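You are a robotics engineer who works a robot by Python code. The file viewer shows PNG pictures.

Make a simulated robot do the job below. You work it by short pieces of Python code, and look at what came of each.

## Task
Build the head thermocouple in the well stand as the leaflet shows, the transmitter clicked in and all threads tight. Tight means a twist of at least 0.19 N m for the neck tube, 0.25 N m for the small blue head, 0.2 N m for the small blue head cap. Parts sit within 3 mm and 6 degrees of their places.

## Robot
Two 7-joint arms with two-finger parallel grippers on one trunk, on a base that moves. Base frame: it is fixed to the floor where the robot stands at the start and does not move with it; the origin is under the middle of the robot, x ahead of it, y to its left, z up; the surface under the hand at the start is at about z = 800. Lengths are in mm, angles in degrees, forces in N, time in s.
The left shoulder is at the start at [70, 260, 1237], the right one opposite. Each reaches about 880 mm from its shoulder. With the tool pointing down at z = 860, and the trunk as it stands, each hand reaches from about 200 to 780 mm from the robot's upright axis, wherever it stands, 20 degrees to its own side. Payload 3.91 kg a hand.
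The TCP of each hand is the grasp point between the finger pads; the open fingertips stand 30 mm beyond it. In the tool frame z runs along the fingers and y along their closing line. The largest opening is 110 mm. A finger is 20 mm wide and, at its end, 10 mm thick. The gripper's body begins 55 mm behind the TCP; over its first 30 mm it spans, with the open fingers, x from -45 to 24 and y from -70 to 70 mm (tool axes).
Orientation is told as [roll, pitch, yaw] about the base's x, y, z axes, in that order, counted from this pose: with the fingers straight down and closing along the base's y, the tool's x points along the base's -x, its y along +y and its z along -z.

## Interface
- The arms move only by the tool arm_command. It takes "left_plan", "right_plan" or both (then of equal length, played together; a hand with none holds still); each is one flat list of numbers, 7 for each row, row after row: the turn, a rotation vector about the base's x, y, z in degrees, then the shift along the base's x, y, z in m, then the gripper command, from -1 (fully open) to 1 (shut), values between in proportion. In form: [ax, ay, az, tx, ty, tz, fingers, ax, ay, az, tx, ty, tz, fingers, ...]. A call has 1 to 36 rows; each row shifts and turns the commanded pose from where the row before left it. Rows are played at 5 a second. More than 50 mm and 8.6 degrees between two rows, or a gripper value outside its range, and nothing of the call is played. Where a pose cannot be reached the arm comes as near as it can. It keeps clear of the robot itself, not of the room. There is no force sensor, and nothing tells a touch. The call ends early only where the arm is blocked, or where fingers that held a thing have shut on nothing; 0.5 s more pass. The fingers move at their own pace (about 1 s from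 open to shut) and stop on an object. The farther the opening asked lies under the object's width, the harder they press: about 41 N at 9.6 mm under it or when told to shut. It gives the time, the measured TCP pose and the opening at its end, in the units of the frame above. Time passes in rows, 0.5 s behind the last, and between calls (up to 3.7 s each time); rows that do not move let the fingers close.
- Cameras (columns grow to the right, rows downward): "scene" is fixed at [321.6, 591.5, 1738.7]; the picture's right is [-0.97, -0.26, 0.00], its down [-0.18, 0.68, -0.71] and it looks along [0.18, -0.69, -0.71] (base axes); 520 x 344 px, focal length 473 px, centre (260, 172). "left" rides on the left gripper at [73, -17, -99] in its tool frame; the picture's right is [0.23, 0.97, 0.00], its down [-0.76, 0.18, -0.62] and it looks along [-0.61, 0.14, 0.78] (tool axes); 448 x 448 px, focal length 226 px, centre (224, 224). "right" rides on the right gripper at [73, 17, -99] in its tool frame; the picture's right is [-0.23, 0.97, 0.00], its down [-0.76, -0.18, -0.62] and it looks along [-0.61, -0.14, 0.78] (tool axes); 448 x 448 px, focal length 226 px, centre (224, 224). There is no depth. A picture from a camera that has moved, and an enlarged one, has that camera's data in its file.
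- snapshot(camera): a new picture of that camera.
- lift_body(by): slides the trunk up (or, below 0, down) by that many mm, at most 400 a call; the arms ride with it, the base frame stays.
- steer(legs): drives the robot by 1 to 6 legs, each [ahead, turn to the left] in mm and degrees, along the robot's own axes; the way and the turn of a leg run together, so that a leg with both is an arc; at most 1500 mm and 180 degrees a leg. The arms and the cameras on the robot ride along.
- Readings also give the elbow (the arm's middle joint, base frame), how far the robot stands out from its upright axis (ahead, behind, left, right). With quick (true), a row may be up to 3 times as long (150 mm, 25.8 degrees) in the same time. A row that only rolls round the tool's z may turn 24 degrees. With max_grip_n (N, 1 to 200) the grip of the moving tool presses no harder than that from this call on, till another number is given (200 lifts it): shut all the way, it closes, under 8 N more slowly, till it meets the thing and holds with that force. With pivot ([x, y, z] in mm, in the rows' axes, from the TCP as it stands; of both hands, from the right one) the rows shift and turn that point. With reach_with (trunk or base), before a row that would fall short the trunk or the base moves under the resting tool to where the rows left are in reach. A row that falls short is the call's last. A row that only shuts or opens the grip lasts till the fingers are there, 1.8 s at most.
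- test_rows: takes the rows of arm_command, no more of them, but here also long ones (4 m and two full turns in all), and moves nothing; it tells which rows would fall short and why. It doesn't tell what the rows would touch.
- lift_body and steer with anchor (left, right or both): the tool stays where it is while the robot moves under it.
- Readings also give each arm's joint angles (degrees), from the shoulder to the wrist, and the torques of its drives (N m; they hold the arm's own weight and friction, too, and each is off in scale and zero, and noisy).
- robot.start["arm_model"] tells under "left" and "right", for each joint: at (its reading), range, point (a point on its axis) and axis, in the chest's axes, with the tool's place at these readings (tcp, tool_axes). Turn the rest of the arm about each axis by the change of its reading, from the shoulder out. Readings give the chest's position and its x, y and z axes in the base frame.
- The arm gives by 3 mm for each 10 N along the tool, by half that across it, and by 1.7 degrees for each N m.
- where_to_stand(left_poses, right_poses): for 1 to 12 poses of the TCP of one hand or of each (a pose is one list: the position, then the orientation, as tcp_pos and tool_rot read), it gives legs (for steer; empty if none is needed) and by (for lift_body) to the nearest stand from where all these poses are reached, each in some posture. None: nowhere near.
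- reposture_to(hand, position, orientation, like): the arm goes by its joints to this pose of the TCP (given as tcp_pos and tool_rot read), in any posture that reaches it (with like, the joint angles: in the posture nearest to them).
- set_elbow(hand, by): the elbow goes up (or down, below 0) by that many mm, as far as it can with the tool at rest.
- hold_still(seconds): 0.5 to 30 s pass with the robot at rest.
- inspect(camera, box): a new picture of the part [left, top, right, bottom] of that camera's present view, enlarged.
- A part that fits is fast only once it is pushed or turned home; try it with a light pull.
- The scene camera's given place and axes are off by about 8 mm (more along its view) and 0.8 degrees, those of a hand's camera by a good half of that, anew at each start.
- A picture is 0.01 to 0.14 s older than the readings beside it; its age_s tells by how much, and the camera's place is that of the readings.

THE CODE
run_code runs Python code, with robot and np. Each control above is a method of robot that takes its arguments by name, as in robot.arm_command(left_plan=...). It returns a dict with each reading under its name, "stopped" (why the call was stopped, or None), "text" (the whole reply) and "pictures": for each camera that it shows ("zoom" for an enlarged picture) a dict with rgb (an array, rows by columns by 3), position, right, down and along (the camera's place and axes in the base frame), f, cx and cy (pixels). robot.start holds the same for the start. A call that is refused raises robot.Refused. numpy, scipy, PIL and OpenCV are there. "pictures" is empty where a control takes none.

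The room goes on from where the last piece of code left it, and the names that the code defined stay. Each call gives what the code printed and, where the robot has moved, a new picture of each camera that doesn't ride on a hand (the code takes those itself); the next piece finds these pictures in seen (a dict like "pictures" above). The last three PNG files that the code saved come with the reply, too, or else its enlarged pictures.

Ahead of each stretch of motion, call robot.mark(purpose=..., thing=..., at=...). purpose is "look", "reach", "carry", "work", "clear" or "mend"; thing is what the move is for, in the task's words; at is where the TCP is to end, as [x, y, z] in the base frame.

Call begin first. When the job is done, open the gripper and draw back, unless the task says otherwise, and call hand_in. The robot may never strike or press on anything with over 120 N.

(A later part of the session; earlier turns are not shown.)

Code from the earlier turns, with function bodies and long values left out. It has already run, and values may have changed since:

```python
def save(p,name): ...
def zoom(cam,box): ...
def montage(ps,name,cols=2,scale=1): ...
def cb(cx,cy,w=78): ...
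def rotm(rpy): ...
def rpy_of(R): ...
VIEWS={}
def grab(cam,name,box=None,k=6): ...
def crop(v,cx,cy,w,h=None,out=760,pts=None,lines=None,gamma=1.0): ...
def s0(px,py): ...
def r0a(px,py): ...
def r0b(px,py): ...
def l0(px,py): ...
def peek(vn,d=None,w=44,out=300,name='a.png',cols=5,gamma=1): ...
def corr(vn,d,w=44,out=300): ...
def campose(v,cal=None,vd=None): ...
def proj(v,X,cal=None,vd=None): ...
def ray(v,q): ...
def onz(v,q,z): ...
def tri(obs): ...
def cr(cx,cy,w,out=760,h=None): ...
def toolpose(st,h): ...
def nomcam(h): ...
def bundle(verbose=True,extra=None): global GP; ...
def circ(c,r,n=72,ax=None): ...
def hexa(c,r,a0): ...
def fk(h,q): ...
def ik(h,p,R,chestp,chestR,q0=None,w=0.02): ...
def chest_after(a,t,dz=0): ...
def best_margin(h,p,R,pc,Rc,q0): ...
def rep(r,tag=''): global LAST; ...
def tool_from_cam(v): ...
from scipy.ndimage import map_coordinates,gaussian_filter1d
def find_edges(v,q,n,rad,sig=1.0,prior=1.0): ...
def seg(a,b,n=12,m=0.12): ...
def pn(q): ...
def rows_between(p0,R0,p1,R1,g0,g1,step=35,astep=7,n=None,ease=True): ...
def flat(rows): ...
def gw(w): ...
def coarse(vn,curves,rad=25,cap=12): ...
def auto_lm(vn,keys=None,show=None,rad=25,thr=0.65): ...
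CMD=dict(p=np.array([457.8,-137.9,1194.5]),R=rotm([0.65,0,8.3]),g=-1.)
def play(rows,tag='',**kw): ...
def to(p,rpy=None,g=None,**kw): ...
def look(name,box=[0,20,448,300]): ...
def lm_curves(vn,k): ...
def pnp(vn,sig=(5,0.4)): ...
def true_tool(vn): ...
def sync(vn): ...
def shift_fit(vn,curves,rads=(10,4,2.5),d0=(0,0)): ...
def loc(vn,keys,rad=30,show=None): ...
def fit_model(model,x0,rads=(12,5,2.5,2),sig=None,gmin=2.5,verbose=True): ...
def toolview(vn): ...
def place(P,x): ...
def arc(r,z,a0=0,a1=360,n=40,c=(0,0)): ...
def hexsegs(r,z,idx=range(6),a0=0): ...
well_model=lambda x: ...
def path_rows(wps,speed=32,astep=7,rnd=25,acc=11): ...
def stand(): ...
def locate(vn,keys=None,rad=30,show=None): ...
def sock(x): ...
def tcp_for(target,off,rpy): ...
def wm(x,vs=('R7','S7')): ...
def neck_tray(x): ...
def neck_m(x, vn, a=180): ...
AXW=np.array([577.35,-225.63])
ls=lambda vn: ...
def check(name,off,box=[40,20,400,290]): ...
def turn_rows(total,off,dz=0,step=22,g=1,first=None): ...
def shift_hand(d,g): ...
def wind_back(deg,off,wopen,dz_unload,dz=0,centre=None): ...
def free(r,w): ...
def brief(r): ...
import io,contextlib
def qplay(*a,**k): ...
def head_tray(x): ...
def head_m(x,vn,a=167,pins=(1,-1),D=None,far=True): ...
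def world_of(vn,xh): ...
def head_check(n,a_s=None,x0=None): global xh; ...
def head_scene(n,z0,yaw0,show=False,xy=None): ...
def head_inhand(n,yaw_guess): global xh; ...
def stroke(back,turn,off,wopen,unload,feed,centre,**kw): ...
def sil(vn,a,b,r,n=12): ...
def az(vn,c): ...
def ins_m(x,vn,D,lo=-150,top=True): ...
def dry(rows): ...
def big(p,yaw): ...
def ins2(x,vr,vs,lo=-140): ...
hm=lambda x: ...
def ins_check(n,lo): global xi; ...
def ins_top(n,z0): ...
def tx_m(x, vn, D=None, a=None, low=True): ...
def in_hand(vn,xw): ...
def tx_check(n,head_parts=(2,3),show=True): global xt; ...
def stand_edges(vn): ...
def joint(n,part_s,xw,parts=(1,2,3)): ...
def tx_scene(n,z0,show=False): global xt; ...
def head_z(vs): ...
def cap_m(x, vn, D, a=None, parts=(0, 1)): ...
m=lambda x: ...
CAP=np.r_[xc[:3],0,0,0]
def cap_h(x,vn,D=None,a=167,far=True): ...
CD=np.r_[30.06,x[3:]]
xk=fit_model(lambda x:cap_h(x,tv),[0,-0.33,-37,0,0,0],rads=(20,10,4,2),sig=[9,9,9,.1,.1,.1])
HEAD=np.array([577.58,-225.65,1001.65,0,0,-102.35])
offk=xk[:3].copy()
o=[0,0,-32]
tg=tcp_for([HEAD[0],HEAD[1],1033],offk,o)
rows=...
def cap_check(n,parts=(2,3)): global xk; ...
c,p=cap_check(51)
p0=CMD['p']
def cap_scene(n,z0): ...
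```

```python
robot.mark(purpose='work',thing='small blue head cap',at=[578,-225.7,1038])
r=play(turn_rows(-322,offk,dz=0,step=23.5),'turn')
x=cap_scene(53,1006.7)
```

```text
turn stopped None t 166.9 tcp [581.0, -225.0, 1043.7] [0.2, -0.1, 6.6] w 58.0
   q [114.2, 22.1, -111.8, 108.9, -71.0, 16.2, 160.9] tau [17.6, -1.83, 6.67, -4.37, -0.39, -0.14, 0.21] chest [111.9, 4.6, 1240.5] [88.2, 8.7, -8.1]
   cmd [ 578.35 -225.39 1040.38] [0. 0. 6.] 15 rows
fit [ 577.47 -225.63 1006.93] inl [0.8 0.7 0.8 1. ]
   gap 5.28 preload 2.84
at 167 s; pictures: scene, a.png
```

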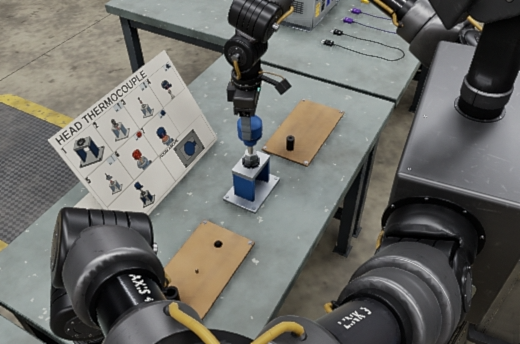

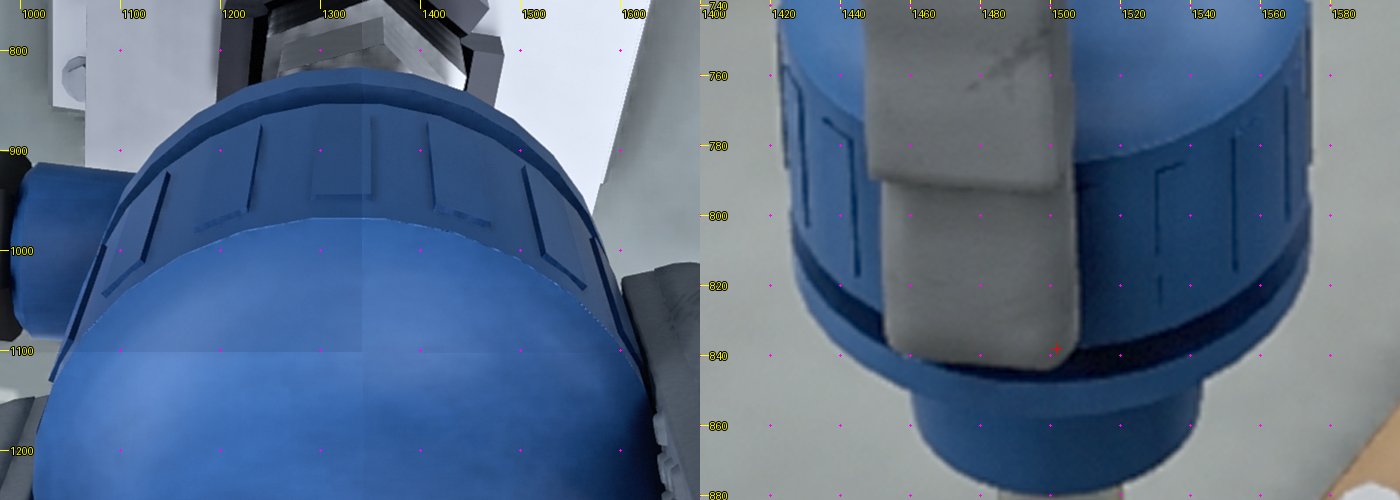

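```python
offk=np.array([0,-0.35,-36.3])
r=stroke(320,320,offk,74,2.6,2.6,[577.7,-225.7])
x=cap_scene(54,1005.1)
if free(r,60):
    r=stroke(320,320,offk,74,1.0,2.6,[577.7,-225.7])
    x=cap_scene(55,1003.3)
```

```text
stroke stopped None t 175.1 tcp [579.0, -224.8, 1041.9] [0.5, 0.3, 6.2] w 58.4
   q [113.5, 22.4, -111.3, 108.8, -71.3, 16.2, 161.0] tau [20.25, -3.33, 7.66, -5.56, -0.65, -0.19, 0.22] chest [111.8, 4.9, 1240.3] [88.2, 8.7, -8.1]
   cmd [ 577.66 -225.35 1040.38] [0. 0. 6.] 33 rows
fit [ 577.6  -225.94 1005.23] inl [0.7 0.7 0.8 1. ]
   gap 3.58 preload 1.15
stroke stopped None t 183.8 tcp [578.6, -224.3, 1039.7] [0.2, 0.1, 6.3] w 58.6
   q [112.7, 22.5, -110.3, 108.9, -72.3, 15.5, 160.9] tau [18.81, -3.02, 6.88, -5.0, -0.47, -0.22, 0.2] chest [111.5, 4.9, 1240.8] [88.2, 8.7, -8.1]
   cmd [ 577.66 -225.35 1038.78] [0. 0. 6.] 33 rows
fit [ 577.7  -225.65 1003.5 ] inl [0.8 0.6 0.8 1. ]
   gap 1.85 preload 1.02
at 184 s; pictures: scene, a.png
```

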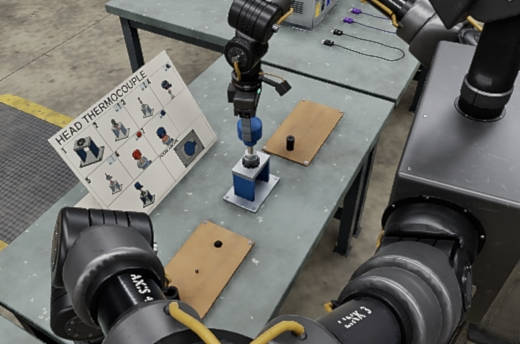

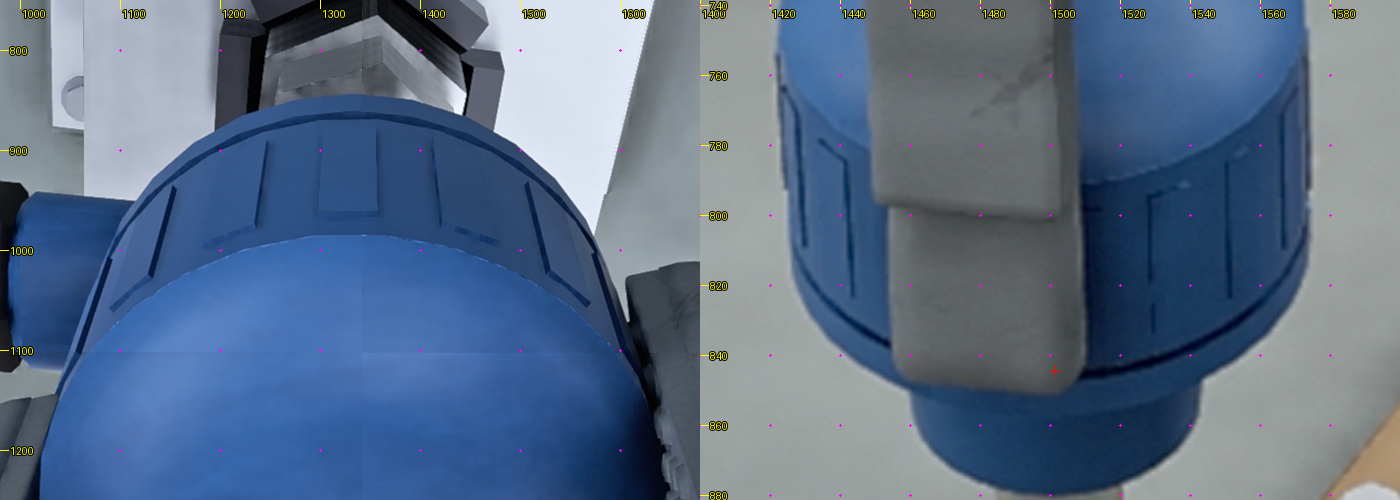

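```python
r=stroke(320,108,offk,74,1.0,1.8,[577.7,-225.7])
if r['right_joint torques'][6]>0.3:
    for k in range(3):
        r=qplay(turn_rows(-6,offk,dz=0),'tighten')
        if r['right_joint torques'][6]>0.75 or r['stopped']: break
x=cap_scene(56,1002.8)
```

```text
stroke stopped None t 190.2 tcp [579.3, -225.0, 1037.5] [0.1, -0.1, -141.3] w 58.2
   q [117.1, 20.7, -117.9, 109.8, -65.0, 17.2, -49.9] tau [19.04, -2.23, 7.57, -5.99, -0.19, -0.66, 0.42] chest [111.0, 4.9, 1242.0] [88.2, 8.7, -8.1]
   cmd [ 577.92 -225.98 1037.98] [   0.    0. -142.] 24 rows
   yaw -147.3 cmd -148.0 w 58.2 tau7 0.57 q7 -44.2 z 1037.5 None
   yaw -152.9 cmd -154.0 w 58.5 tau7 0.73 q7 -38.5 z 1039.1 None
   yaw -158.8 cmd -160.0 w 58.9 tau7 0.61 q7 -32.9 z 1038.4 None
fit [ 578.06 -225.69 1002.96] inl [0.7 0.7 0.7 1. ]
   gap 1.31 preload 1.28
at 192 s; pictures: scene, a.png
```

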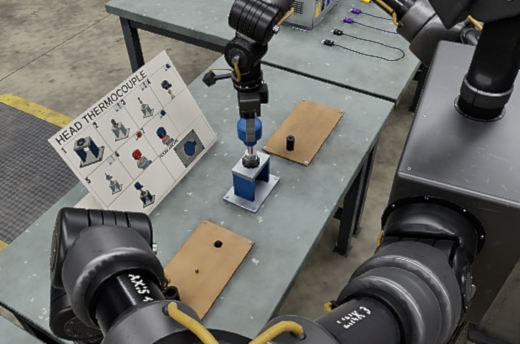

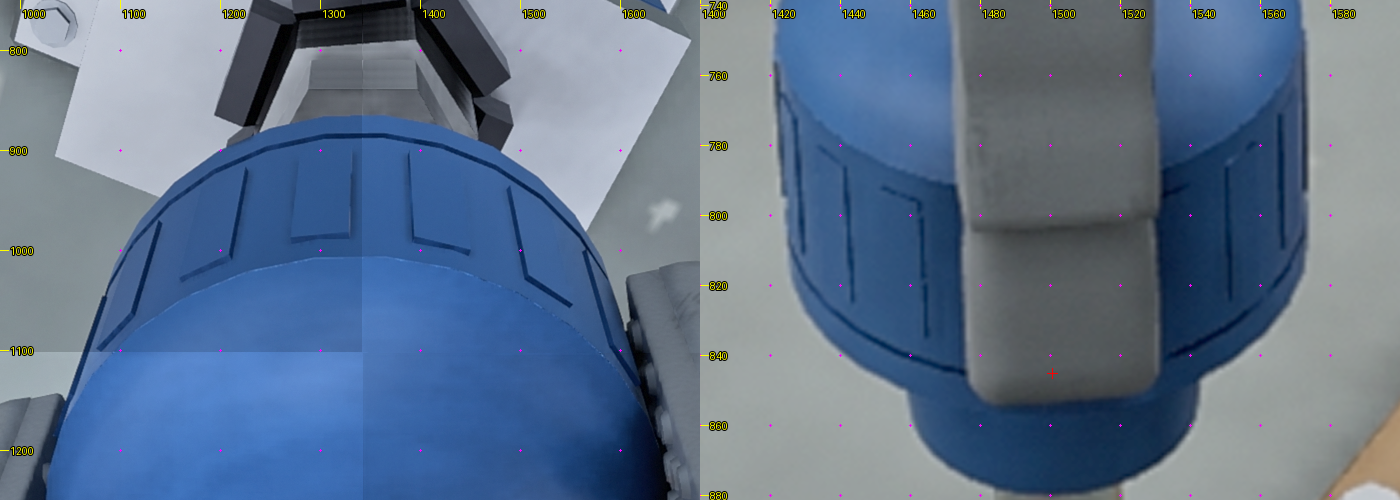

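```python
r=qplay(turn_rows(-4,offk,dz=0),'tighten')
x=cap_scene(57,1002.9)
def ribprof(vs,c):
    t=np.radians(np.r_[np.arange(45,75,0.25),np.arange(138,170,0.25)]); out=0
    for z in np.arange(5,20,1.):
        q=proj(vs,np.stack([c[0]+30.2*np.cos(t),c[1]+30.2*np.sin(t),0*t+c[2]+z],1))-0.5
        out=out+map_coordinates(VIEWS[vs]['rgb'][...,2].astype(float),[q[:,1],q[:,0]],order=1)
    return out-gaussian_filter1d(out,12)
a=ribprof('S56',[578.06,-225.69,1002.96]); b=ribprof('S57',x)
print('rib shift deg',max(range(-28,29),key=lambda k:np.dot(a,np.roll(b,k)))*0.25)
montage([crop(v,1500,810,200,143,out=700,gamma=.7) for v in('S56','S57')],'a.png')
```

```text
yaw -162.9 cmd -164.0 w 58.4 tau7 0.62 q7 -28.8 z 1037.7 None
fit [ 577.94 -225.76 1002.98] inl [0.8 0.7 0.7 1. ]
   gap 1.33 preload 1.3
rib shift deg 0.0
at 193 s; pictures: scene, a.png
```

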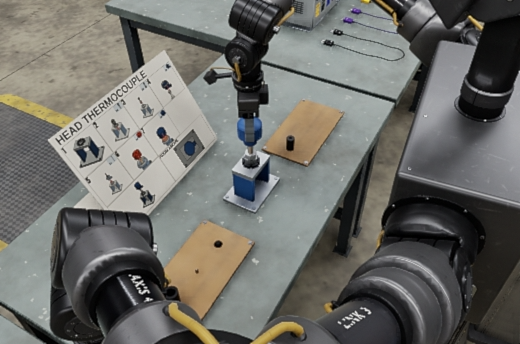

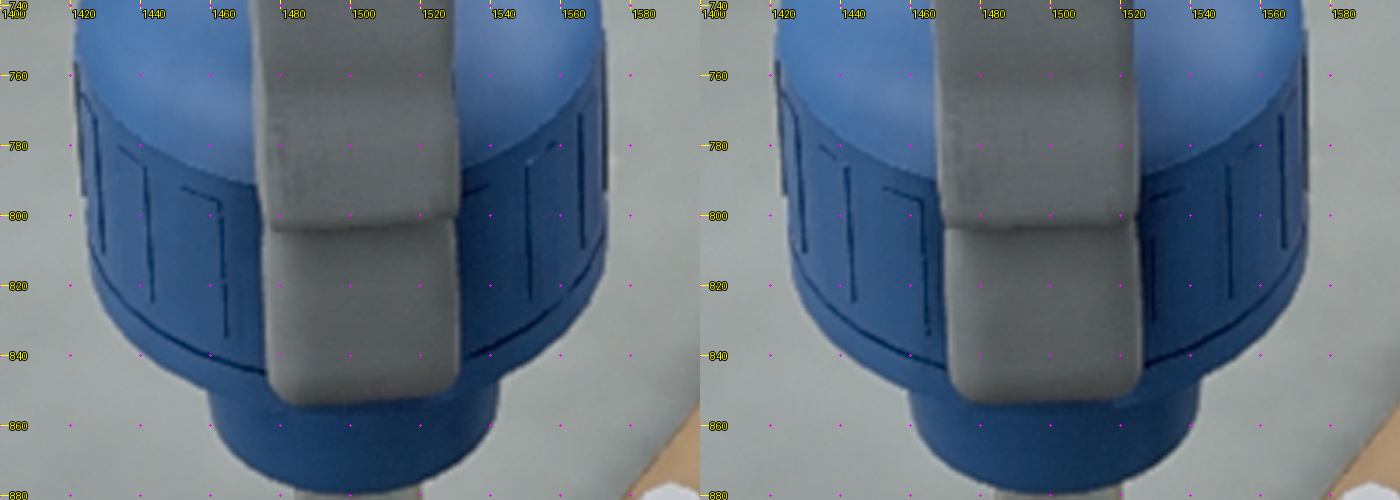

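```python
robot.mark(purpose='clear',thing='small blue head cap',at=[520,-260,1190])
r=qplay([[0,0,0,0,0,0,-1]],'release')
p0=CMD['p']
r=play(path_rows([([p0[0],p0[1],1110],None,None),([520,-260,1190],None,None)],speed=26,acc=8,rnd=20),'clear')
look('R58',[0,0,448,300]); locate('R58',rad=30); grab('scene','S58',[200,95,300,220])
xN=fit_model(lambda x:neck_m(x,'S58',128)[:-2],[*AXW,924.2,0,0,-21],sig=[.3,.3,2,.1,.1,5],rads=(8,5,3))
xc2=fit_model(lambda x:cap_m(np.r_[x,0,0,0],'S58',CD)+cap_m(np.r_[x,0,0,0],'R58',CD),[577.6,-225.7,1003],rads=(8,5,3))
q=proj('R58',[577.5,-225.6,970])
montage([crop('S58',1500,990,600,out=800,gamma=.85),crop('R58',*q.round(),900,out=800,gamma=.85)],'a.png')
```

```text
yaw -163.6 cmd -164.0 w 109.8 tau7 0.13 q7 -28.1 z 1039.4 None
clear stopped None t 196.2 tcp [521.1, -259.8, 1188.8] [0.3, -0.1, -163.6] w 109.8
   q [139.9, 27.8, -117.0, 118.0, -68.3, 36.4, -27.5] tau [16.25, -3.96, 7.16, -6.77, -0.15, -0.17, 0.13] chest [111.3, 4.7, 1241.6] [88.2, 8.7, -8.1]
   cmd [ 520. -260. 1190.] [   0.    0. -164.] 10 rows
R58 tool by camera data [ 521.38 -259.88 1189.79] [   0.18    0.04 -163.79]
R58 pnp n 8 rms 0.59 max 1.5 d [ 0.56 -0.9  -0.82 -0.13  0.02 -0.07]
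R58 ['Tnr', 'Tfl', 'Tfr', 'LTnr', 'RTfl', 'RTfr', 'RTnl', 'RTnr'] TRUE [ 522.4  -260.43 1190.06] [   0.13   -0.08 -163.72] true-camdata [ 1.02 -0.55  0.26] [-0.05 -0.13  0.07]
fit [ 577.5  -225.61  924.81   -0.01    0.01  -21.3 ] inl [0.9 1.  1.  1. ]
fit [ 577.7  -225.62 1002.89] inl [1.  1.  0.8 0.4]
at 196 s; pictures: scene, a.png
```

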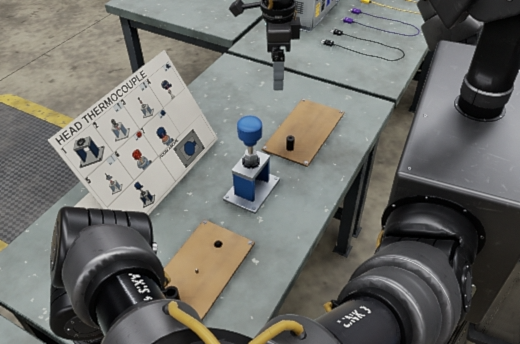

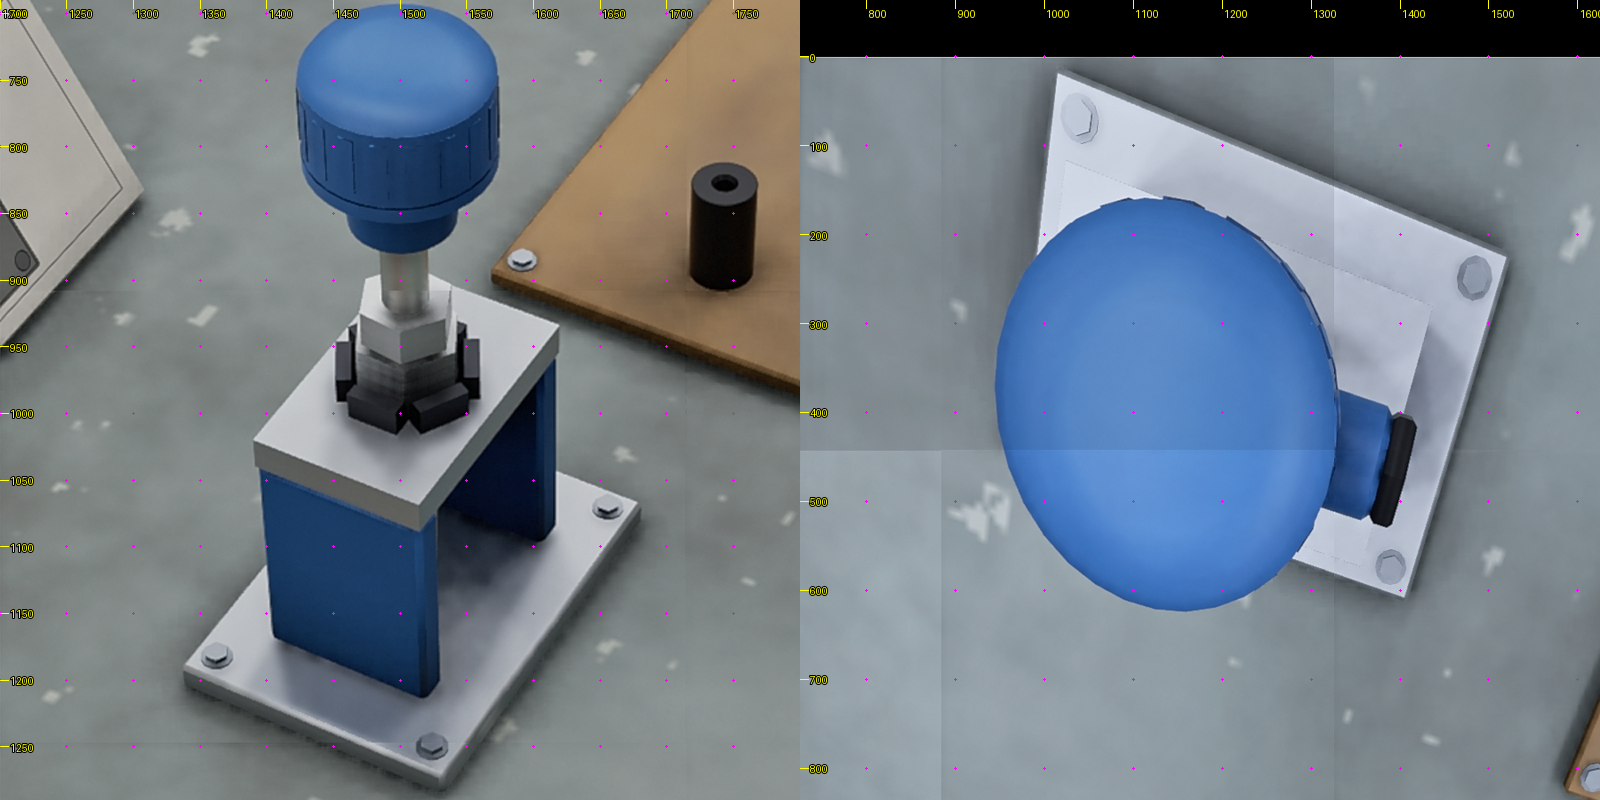

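Request:
hand_in()

```text
Handed in.
```

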